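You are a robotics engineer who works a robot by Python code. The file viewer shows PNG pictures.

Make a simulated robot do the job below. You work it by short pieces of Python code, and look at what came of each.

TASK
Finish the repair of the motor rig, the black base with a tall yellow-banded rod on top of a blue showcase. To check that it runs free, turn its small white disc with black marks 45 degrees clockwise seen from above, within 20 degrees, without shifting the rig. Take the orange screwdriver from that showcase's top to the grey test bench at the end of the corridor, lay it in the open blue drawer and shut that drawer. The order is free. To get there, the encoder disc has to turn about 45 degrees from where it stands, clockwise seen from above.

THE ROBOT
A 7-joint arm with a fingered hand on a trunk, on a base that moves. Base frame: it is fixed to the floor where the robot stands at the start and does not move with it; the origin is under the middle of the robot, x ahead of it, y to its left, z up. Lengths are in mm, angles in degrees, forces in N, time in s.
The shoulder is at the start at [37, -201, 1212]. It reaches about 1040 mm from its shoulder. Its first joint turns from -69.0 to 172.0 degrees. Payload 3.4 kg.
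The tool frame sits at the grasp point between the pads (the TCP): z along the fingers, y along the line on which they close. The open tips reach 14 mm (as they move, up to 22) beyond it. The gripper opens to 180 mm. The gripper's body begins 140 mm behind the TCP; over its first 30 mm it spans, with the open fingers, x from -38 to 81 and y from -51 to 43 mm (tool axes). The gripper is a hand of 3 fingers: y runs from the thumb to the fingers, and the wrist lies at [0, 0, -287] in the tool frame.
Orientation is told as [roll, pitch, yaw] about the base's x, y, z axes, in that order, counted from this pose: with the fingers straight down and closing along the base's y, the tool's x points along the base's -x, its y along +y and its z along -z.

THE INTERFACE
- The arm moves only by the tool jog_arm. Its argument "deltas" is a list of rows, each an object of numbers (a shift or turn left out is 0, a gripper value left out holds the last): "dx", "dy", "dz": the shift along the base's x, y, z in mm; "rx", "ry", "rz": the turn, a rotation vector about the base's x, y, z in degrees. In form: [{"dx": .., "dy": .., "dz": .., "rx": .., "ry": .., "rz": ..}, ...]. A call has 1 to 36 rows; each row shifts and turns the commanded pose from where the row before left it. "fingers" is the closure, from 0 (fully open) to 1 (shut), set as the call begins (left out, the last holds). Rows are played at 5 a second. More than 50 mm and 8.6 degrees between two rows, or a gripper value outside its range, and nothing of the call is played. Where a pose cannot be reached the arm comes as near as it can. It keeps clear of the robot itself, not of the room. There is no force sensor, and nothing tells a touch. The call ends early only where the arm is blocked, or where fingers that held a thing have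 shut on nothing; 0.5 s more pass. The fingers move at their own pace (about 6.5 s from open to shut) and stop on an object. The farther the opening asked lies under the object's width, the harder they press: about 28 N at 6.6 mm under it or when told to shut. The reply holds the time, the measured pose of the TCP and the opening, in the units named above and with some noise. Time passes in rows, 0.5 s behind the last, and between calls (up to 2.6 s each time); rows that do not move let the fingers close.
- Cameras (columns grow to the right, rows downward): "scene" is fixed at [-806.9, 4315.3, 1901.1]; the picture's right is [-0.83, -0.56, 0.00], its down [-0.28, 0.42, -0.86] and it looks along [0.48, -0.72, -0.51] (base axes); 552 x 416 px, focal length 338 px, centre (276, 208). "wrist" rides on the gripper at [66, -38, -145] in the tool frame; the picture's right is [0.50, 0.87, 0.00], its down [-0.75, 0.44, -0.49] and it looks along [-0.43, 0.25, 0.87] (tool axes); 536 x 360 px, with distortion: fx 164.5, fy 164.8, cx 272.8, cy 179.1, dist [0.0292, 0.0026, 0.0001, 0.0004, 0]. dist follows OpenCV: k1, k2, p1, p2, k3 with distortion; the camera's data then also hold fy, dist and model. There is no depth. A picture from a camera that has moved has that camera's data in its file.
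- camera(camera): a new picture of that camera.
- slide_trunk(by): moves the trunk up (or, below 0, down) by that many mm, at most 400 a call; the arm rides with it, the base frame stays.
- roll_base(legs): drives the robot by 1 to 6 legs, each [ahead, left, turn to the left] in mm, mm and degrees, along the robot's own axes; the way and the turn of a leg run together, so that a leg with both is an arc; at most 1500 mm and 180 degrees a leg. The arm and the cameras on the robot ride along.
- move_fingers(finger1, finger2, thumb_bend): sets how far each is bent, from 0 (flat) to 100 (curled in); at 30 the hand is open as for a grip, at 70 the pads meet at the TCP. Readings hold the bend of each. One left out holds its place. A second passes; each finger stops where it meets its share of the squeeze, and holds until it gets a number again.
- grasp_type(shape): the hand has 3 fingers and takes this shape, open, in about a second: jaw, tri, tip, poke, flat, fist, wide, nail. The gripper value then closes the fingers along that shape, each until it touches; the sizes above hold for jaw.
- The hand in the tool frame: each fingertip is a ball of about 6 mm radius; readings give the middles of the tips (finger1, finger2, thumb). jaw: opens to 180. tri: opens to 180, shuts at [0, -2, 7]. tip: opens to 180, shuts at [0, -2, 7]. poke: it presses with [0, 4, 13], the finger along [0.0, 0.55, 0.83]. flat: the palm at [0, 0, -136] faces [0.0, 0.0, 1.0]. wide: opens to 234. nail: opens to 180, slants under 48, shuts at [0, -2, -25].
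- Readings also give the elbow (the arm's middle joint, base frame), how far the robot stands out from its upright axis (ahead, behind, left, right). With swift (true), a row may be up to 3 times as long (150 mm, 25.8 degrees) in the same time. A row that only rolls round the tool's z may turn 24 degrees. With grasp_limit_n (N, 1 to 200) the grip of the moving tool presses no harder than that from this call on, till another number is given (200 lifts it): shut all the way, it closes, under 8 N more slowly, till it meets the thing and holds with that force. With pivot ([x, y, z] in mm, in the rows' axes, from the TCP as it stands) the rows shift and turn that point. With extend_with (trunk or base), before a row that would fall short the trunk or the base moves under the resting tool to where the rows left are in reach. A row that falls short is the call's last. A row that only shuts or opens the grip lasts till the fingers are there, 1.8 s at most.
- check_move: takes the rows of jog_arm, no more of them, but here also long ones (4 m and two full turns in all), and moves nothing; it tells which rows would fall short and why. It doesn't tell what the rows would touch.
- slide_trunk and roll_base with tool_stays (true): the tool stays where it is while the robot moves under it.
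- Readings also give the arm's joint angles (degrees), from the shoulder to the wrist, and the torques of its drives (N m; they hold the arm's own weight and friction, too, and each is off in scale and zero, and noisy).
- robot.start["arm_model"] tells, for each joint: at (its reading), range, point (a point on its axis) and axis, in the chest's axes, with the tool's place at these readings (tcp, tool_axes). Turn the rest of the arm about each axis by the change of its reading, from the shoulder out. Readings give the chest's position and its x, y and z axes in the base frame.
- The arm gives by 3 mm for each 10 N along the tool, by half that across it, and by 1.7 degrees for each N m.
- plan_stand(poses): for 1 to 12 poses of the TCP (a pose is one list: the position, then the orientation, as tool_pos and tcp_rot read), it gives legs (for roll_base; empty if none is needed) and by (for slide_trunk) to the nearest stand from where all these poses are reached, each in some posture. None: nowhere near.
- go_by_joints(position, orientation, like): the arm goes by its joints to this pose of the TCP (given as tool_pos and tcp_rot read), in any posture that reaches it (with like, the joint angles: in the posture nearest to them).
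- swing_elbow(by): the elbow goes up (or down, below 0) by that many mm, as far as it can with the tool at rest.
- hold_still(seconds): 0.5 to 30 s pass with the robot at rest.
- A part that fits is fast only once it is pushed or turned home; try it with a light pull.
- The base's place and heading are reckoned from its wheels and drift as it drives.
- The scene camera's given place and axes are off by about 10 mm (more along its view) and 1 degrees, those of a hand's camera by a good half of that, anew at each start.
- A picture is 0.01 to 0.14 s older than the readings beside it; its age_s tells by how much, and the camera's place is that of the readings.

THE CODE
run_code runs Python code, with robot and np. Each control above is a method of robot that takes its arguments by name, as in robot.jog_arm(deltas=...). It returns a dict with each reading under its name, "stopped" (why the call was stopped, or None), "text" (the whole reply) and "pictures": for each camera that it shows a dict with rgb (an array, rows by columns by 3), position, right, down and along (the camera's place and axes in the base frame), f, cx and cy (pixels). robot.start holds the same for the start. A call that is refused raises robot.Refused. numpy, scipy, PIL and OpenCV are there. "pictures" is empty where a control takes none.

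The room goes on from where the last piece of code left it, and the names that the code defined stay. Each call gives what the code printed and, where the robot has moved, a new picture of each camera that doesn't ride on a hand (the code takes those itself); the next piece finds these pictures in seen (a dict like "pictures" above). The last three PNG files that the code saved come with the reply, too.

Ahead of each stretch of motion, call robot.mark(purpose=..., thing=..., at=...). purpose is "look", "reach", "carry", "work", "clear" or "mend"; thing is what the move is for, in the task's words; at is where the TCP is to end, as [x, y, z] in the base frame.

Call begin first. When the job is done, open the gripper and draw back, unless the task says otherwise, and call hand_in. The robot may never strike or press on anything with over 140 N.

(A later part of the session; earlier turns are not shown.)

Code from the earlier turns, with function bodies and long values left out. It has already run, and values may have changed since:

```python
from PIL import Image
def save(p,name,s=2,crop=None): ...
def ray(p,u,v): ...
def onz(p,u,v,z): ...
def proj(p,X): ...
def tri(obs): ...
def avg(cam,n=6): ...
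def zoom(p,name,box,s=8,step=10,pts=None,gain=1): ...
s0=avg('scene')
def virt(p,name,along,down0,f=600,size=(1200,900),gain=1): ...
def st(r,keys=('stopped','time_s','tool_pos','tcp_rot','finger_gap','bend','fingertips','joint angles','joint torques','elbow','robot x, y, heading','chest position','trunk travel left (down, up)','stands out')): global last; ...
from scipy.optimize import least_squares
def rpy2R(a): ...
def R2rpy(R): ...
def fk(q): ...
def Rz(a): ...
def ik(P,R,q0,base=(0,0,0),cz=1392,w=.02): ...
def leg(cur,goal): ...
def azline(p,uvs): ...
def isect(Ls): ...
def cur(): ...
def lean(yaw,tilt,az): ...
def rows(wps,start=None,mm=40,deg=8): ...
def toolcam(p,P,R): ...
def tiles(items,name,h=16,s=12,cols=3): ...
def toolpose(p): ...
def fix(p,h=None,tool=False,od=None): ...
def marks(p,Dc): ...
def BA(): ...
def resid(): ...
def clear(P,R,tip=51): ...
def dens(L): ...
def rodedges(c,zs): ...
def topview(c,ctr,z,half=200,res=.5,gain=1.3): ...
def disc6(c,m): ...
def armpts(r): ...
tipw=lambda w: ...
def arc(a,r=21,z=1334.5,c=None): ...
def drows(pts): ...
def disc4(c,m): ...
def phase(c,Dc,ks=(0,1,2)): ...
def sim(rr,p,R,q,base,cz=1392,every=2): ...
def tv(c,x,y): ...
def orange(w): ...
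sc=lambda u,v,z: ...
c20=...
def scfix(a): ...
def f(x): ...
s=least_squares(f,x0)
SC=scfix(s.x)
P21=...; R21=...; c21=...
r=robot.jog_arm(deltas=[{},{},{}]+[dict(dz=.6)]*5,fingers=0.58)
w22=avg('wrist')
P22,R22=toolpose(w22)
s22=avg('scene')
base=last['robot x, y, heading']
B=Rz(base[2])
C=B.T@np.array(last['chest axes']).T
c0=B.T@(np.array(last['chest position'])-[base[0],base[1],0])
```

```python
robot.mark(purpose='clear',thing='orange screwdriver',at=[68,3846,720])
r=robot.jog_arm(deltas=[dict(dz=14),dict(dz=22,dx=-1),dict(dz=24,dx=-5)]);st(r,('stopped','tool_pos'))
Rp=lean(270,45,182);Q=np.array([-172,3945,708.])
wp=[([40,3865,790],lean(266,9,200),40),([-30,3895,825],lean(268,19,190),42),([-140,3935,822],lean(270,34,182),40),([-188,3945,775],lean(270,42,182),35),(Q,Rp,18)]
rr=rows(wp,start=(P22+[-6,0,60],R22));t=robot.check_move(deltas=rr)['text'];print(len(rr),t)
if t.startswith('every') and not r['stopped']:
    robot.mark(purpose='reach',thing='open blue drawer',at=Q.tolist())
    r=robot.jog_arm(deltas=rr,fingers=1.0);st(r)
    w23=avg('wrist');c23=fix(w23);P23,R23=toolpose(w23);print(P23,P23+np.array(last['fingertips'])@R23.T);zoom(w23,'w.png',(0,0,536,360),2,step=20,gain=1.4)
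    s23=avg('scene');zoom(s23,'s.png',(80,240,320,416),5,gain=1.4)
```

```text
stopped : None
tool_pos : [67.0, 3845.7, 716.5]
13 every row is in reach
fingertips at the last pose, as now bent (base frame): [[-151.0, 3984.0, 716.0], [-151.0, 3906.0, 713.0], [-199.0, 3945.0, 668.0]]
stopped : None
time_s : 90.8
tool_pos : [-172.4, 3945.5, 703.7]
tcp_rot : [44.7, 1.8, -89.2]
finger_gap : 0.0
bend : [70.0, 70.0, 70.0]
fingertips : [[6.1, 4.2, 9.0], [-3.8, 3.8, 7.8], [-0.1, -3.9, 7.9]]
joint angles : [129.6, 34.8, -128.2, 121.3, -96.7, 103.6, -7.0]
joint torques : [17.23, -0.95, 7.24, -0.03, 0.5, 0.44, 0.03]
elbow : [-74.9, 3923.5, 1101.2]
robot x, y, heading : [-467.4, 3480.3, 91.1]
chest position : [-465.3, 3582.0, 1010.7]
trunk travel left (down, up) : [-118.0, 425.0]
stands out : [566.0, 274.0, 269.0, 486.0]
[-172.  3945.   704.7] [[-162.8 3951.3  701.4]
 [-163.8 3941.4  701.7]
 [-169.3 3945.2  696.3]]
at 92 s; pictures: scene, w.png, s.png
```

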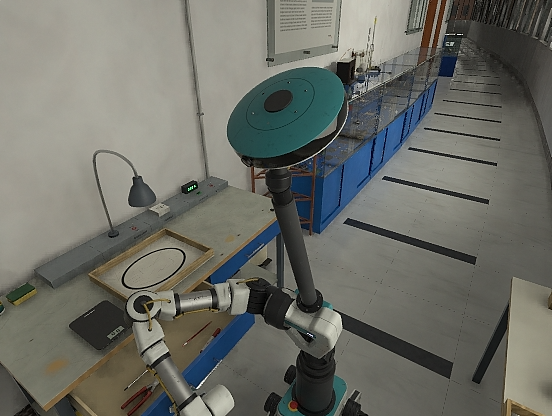

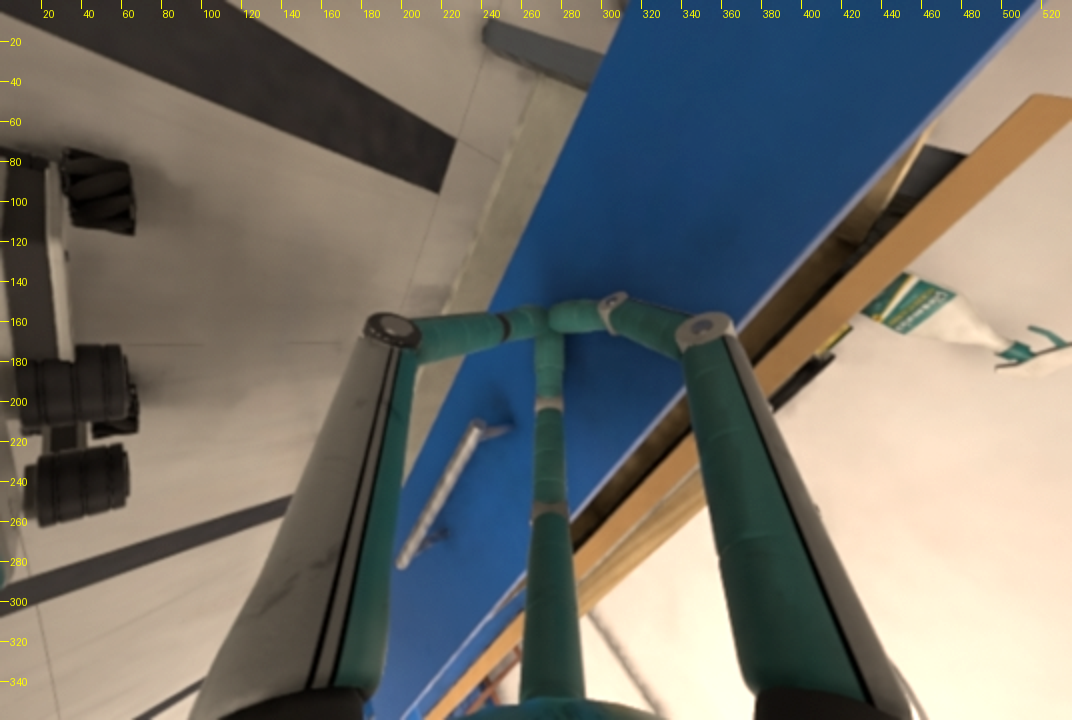

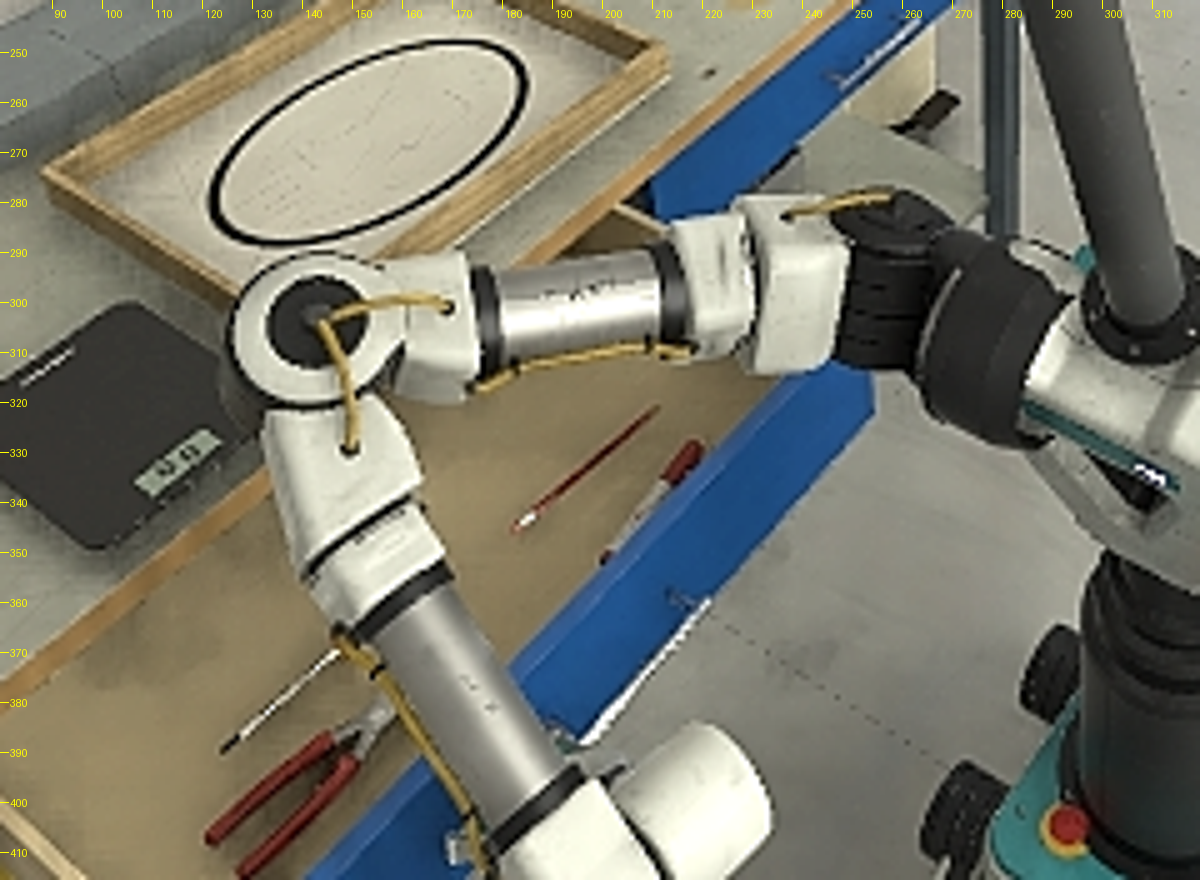

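```python
u=np.array([np.cos(np.radians(1.4)),np.sin(np.radians(1.4)),0])
steps=np.array([5,5,5,6,8,10,12]+[14]*15+[12,10,8,5],float);print(steps.sum())
rr=[dict(dx=float(a*u[0]),dy=float(a*u[1]),dz=float(-2*a/steps.sum()),ry=float(-12*a/steps.sum())) for a in steps]
t=robot.check_move(deltas=rr+[dict(dx=35)])['text'];print(len(rr),t)
if t.startswith('every'):
    robot.mark(purpose='work',thing='open blue drawer',at=(P23+u*320).tolist())
    r=robot.jog_arm(deltas=rr);st(r)
    w24=avg('wrist');c24=fix(w24);P24,R24=toolpose(w24);print(P24,P24+np.array(last['fingertips'])@R24.T);zoom(w24,'w.png',(0,0,536,360),3,step=20,gain=1.4)
    s24=avg('scene');zoom(s24,'s.png',(40,200,300,416),5,gain=1.4)
```

```text
296.0
26 every row is in reach
fingertips at the last pose, as now bent (base frame): [[167.0, 3957.0, 700.0], [168.0, 3947.0, 701.0], [163.0, 3951.0, 694.0]]
stopped : None
time_s : 97.5
tool_pos : [122.2, 3951.5, 700.5]
tcp_rot : [56.3, 1.4, -88.5]
finger_gap : 3.6
bend : [70.0, 71.0, 69.0]
fingertips : [[5.6, 1.1, 6.7], [-3.3, 1.4, 5.5], [-0.4, -6.2, 5.9]]
joint angles : [130.8, 79.0, -129.9, 119.4, -139.5, 108.7, -49.7]
joint torques : [10.2, -4.52, 8.44, -0.85, -0.53, 1.19, 0.02]
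elbow : [101.5, 3705.4, 1020.2]
robot x, y, heading : [-467.4, 3480.2, 91.1]
chest position : [-463.9, 3580.3, 1010.9]
trunk travel left (down, up) : [-118.0, 425.0]
stands out : [554.0, 274.0, 269.0, 656.0]
[ 122.4 3951.1  701.9] [[ 128.4 3956.9  699.2]
 [ 127.8 3948.   699.9]
 [ 123.9 3950.9  693.4]]
at 97 s; pictures: scene, w.png, s.png
```

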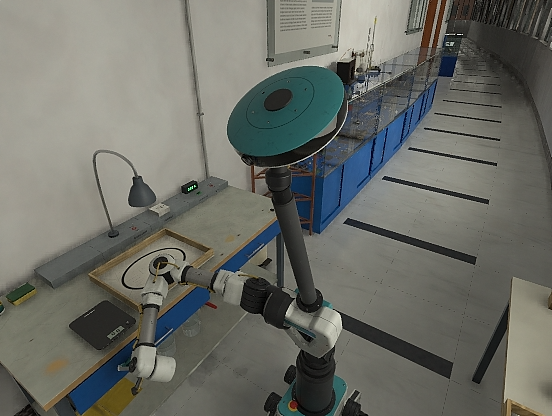

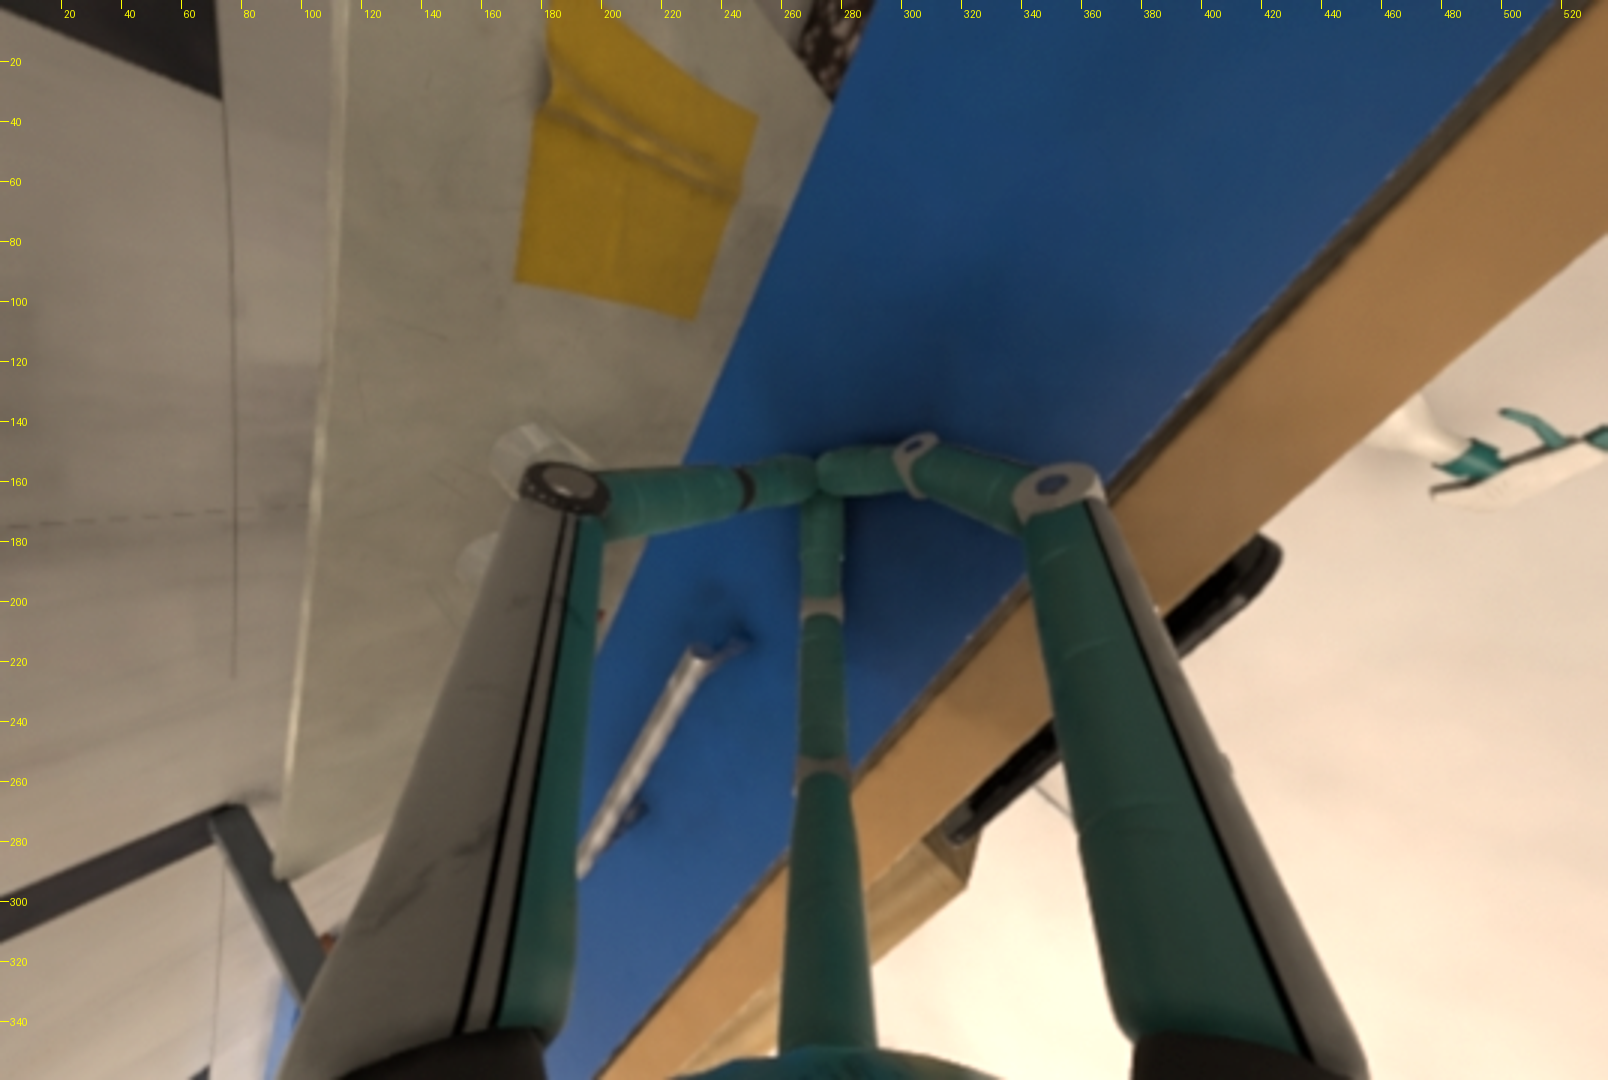

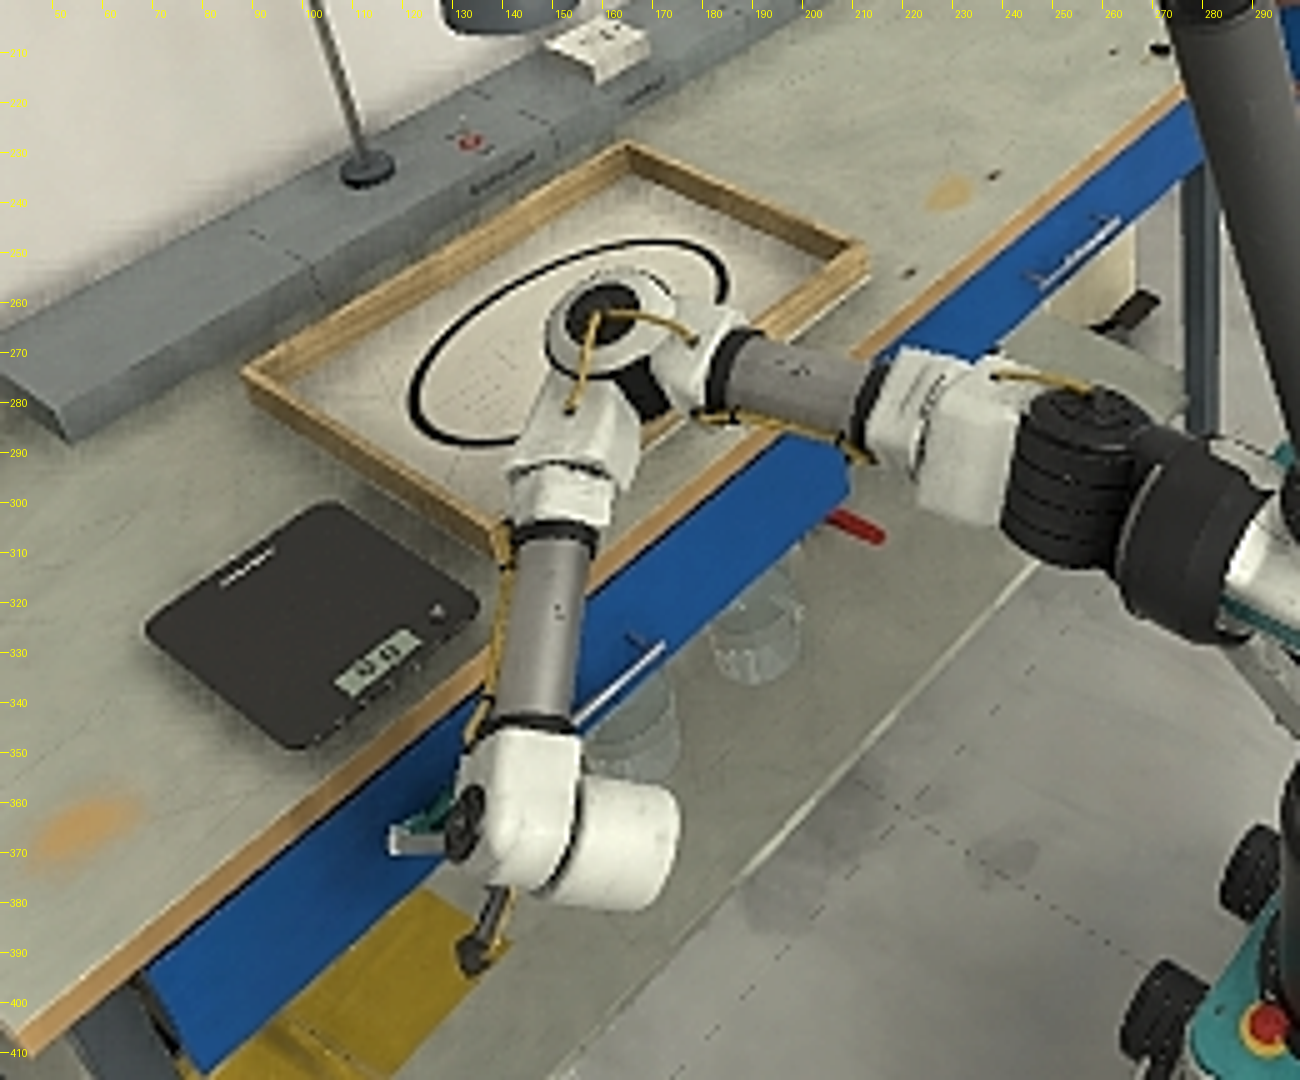

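```python
def bluebottom(p,us,v0f):
    a=p['rgb'].astype(float);b=(a[...,2]-a[...,0])/(a.sum(2)+1);out=[]
    for u_ in us:
        v=int(v0f(u_));
        if b[v,u_]<.3: continue
        top=b[v,u_]
        while v<414 and b[v+1,u_]>top/2:v+=1
        out.append((u_,v+(b[v,u_]-top/2)/(b[v,u_]-b[v+1,u_])))
    return np.array(out)
ref=bluebottom(s0,range(222,276,3),lambda u_:np.interp(u_,[215,275],[280,228]))
def gap(p):
    e=bluebottom(p,list(range(86,116,3))+list(range(180,206,3)),lambda u_:np.interp(u_,[85,200],[391,293]))
    for z in(630,):
        A=np.array([onz(SC,*q,z) for q in ref]);E=np.array([onz(SC,*q,z) for q in e])
        X=np.r_[A,E];M=np.c_[np.ones(len(X)),X[:,1]-3800,np.r_[np.zeros(len(A)),np.ones(len(E))]]
        k=least_squares(lambda k:M@k-X[:,0],[160,0,0],loss='soft_l1');print('shut face x',k.x[0].round(1),'slope',k.x[1].round(4),'stands out',-k.x[2].round(1),'n',len(A),len(E),'sd',np.median(abs(k.fun)).round(1))
gap(s24)
print('handle',onz(SC,172.3,328.2,702),onz(SC,154.5,344,702))
```

```text
shut face x 157.6 slope -0.0362 stands out 18.4 n 18 19 sd 1.1
handle [ 101.9 3737.2  702. ] [  98.8 3832.9  702. ]
at 97 s; pictures: none, as the robot has not moved
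```

```python
robot.mark(purpose='work',thing='open blue drawer',at=(P24+u*25).tolist())
r=robot.jog_arm(deltas=[dict(dx=float(a*u[0]),dy=float(a*u[1])) for a in(4,5,5,4,3,3,2)]);st(r)
w25=avg('wrist');P25,R25=toolpose(w25);print(P25,P25+np.array(last['fingertips'])@R25.T)
s25=avg('scene');zoom(s25,'s.png',(40,200,300,416),5,gain=1.4);gap(s25)
```

```text
stopped : None
time_s : 99.2
tool_pos : [143.3, 3952.4, 703.5]
tcp_rot : [56.2, 1.4, -88.2]
finger_gap : 5.3
bend : [71.0, 71.0, 68.0]
fingertips : [[6.3, -0.9, 6.6], [-4.6, -0.7, 5.6], [-0.7, -9.1, 6.9]]
joint angles : [126.9, 82.8, -124.3, 118.1, -142.5, 107.2, -54.9]
joint torques : [10.01, -1.78, 8.46, -4.62, -2.44, 1.51, 0.05]
elbow : [110.8, 3682.8, 1014.1]
robot x, y, heading : [-467.6, 3480.2, 91.1]
chest position : [-466.4, 3580.5, 1012.1]
trunk travel left (down, up) : [-118.0, 425.0]
stands out : [548.0, 274.0, 269.0, 657.0]
[ 144.4 3952.7  704.8] [[ 149.2 3959.3  700.6]
 [ 148.8 3948.3  701. ]
 [ 145.1 3952.3  693.4]]
shut face x 157.3 slope -0.0365 stands out -0.9 n 18 19 sd 1.2
at 99 s; pictures: scene, s.png
```

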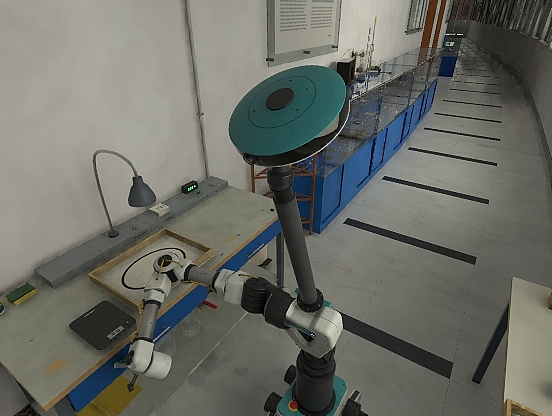

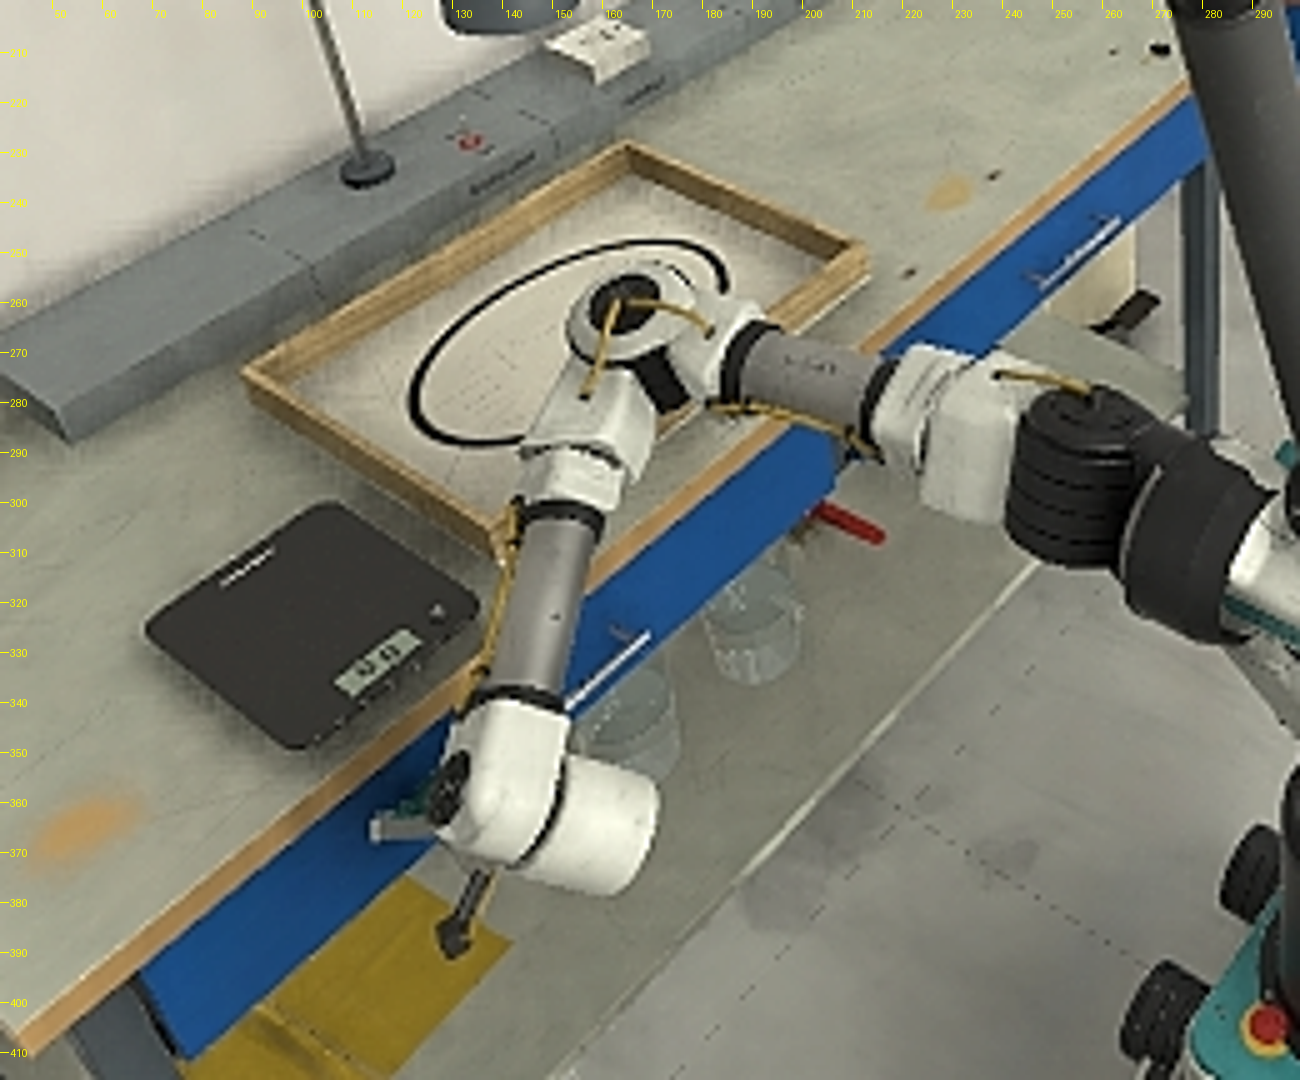

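```python
rr=[dict(dx=-a,dz=b) for a,b in[(12,0),(20,0),(24,3),(24,8),(24,10),(22,10),(18,10),(14,8),(10,6),(6,4)]]
t=robot.check_move(deltas=rr)['text'];print(t)
if t.startswith('every'):
    robot.mark(purpose='clear',thing='blue drawer',at=(P25+[-170,0,59]).tolist())
    r=robot.jog_arm(deltas=rr,fingers=0.0);st(r)
    s26=avg('scene');zoom(s26,'s.png',(0,140,320,416),4,gain=1.4)
    w26=avg('wrist');zoom(w26,'w.png',(0,0,536,360),2,step=20,gain=1.4)
    zoom(s0,'/tmp/a.bmp',(335,5,405,80),10,gain=1.2);zoom(s26,'/tmp/b.bmp',(335,5,405,80),10,gain=1.2)
    Image.fromarray(np.hstack([np.array(Image.open('/tmp/a.bmp')),np.array(Image.open('/tmp/b.bmp'))])).save('b.png')
    for p in(s25,s26):print(bluebottom(p,range(86,108,3),lambda u_:np.interp(u_,[85,200],[391,293])).T)
```

```text
every row is in reach
fingertips at the last pose, as now bent (base frame): [[-20.0, 3958.0, 757.0], [-21.0, 3948.0, 757.0], [-23.0, 3952.0, 750.0]]
stopped : None
time_s : 101.9
tool_pos : [-24.5, 3951.3, 761.3]
tcp_rot : [56.5, 1.5, -88.5]
finger_gap : 179.7
bend : [30.0, 30.0, 29.0]
fingertips : [[84.2, 48.0, 6.9], [-83.0, 48.2, 7.7], [0.8, -95.9, 7.2]]
joint angles : [138.4, 53.7, -134.2, 124.9, -112.5, 115.4, -25.3]
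joint torques : [15.38, -5.0, 7.34, -0.58, 0.47, 0.6, 0.09]
elbow : [24.8, 3831.3, 1100.1]
robot x, y, heading : [-467.4, 3480.3, 91.1]
chest position : [-464.2, 3581.2, 1009.5]
trunk travel left (down, up) : [-118.0, 425.0]
stands out : [573.0, 274.0, 269.0, 586.0]
[[ 86.   89.   92.   95.   98.  101.  104.  107. ]
 [404.1 401.3 398.6 396.1 393.2 390.4 388.1 385.2]]
[[ 86.   89.   92.   95.   98.  101.  104.  107. ]
 [404.1 401.3 398.6 396.1 393.3 390.4 388.1 385.3]]
at 102 s; pictures: scene, s.png, w.png, b.png
```

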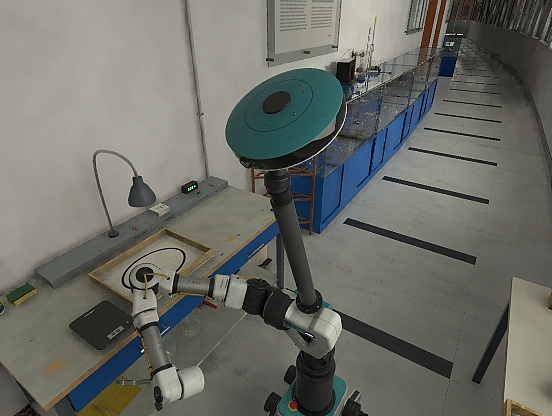

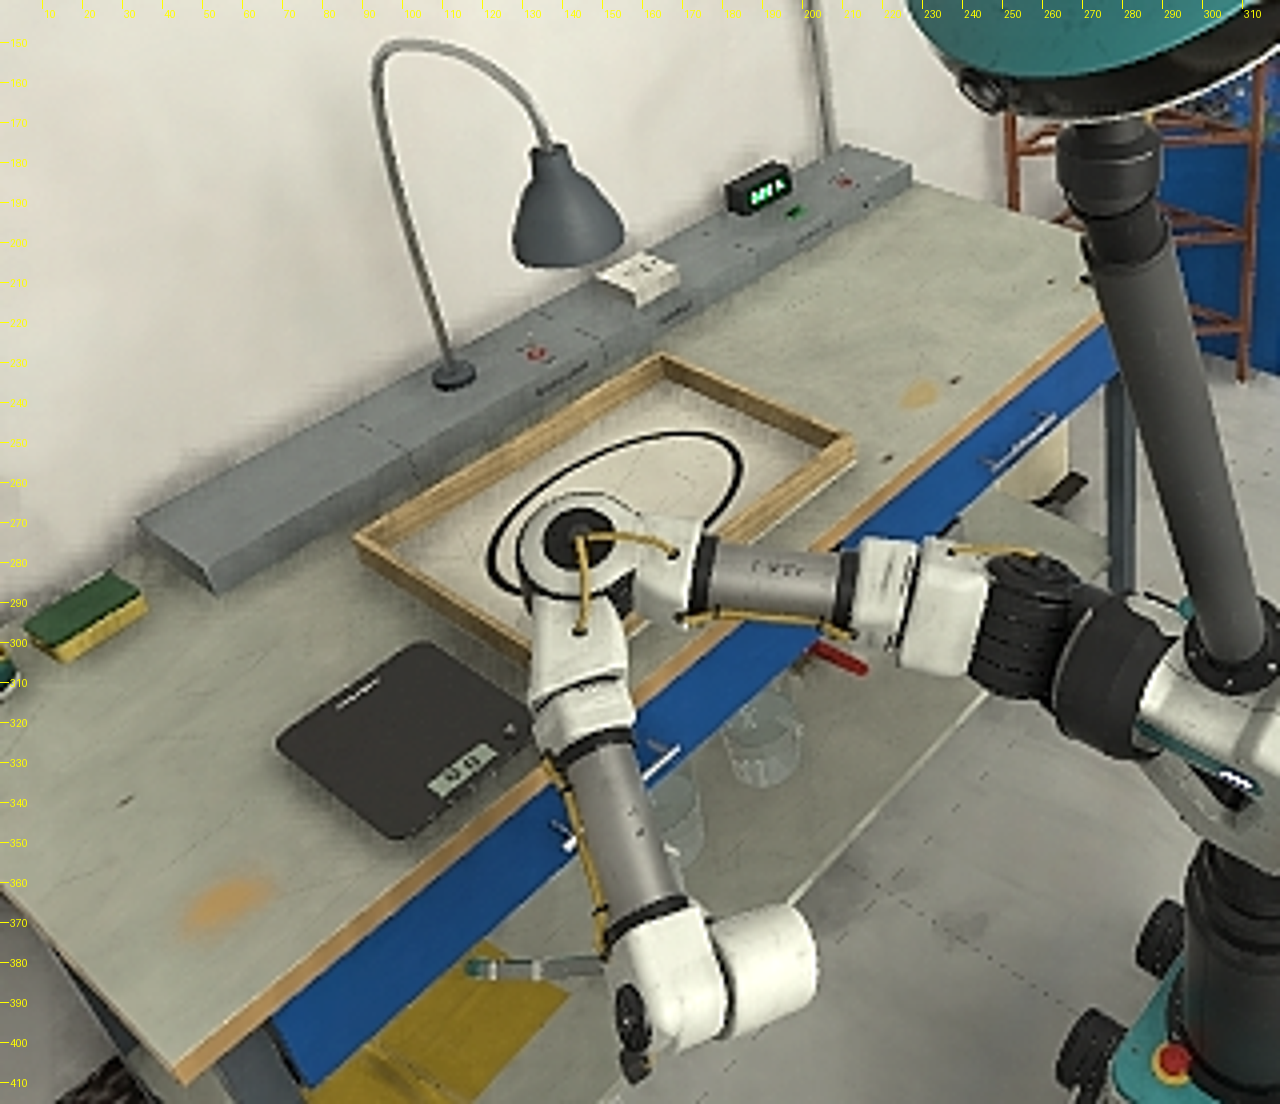

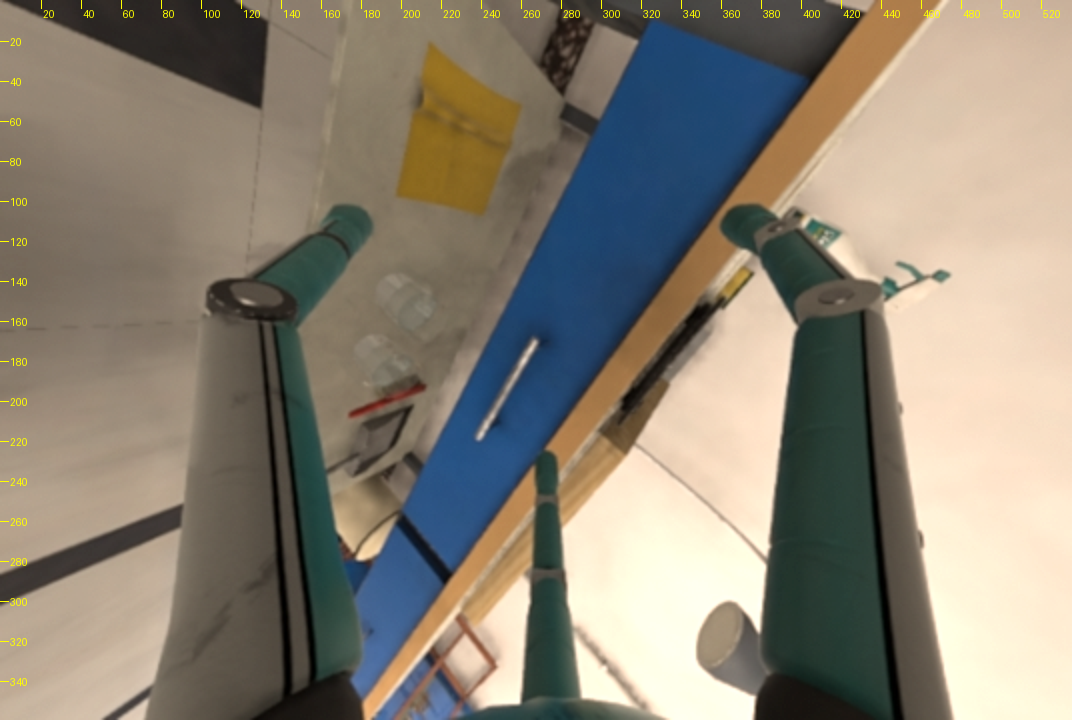

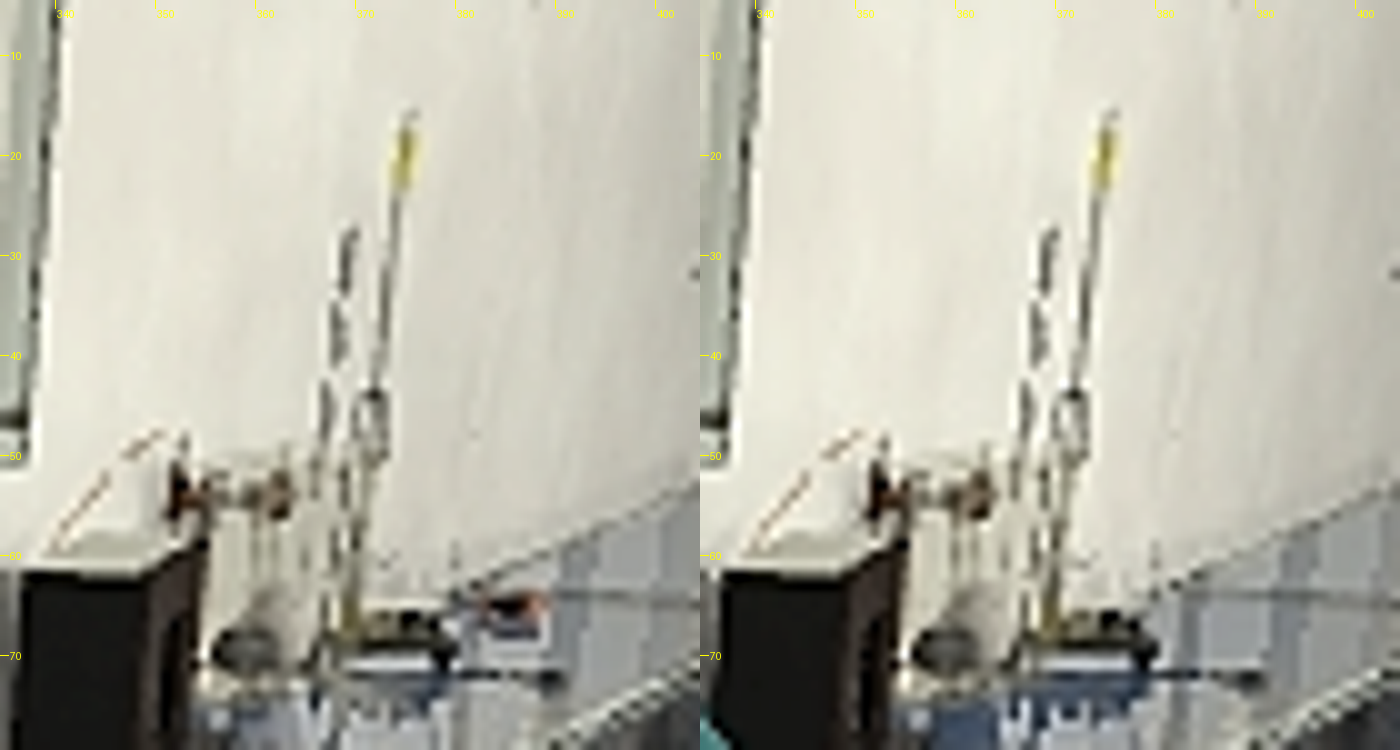

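Request:
hand_in()

```text
Handed in.
```

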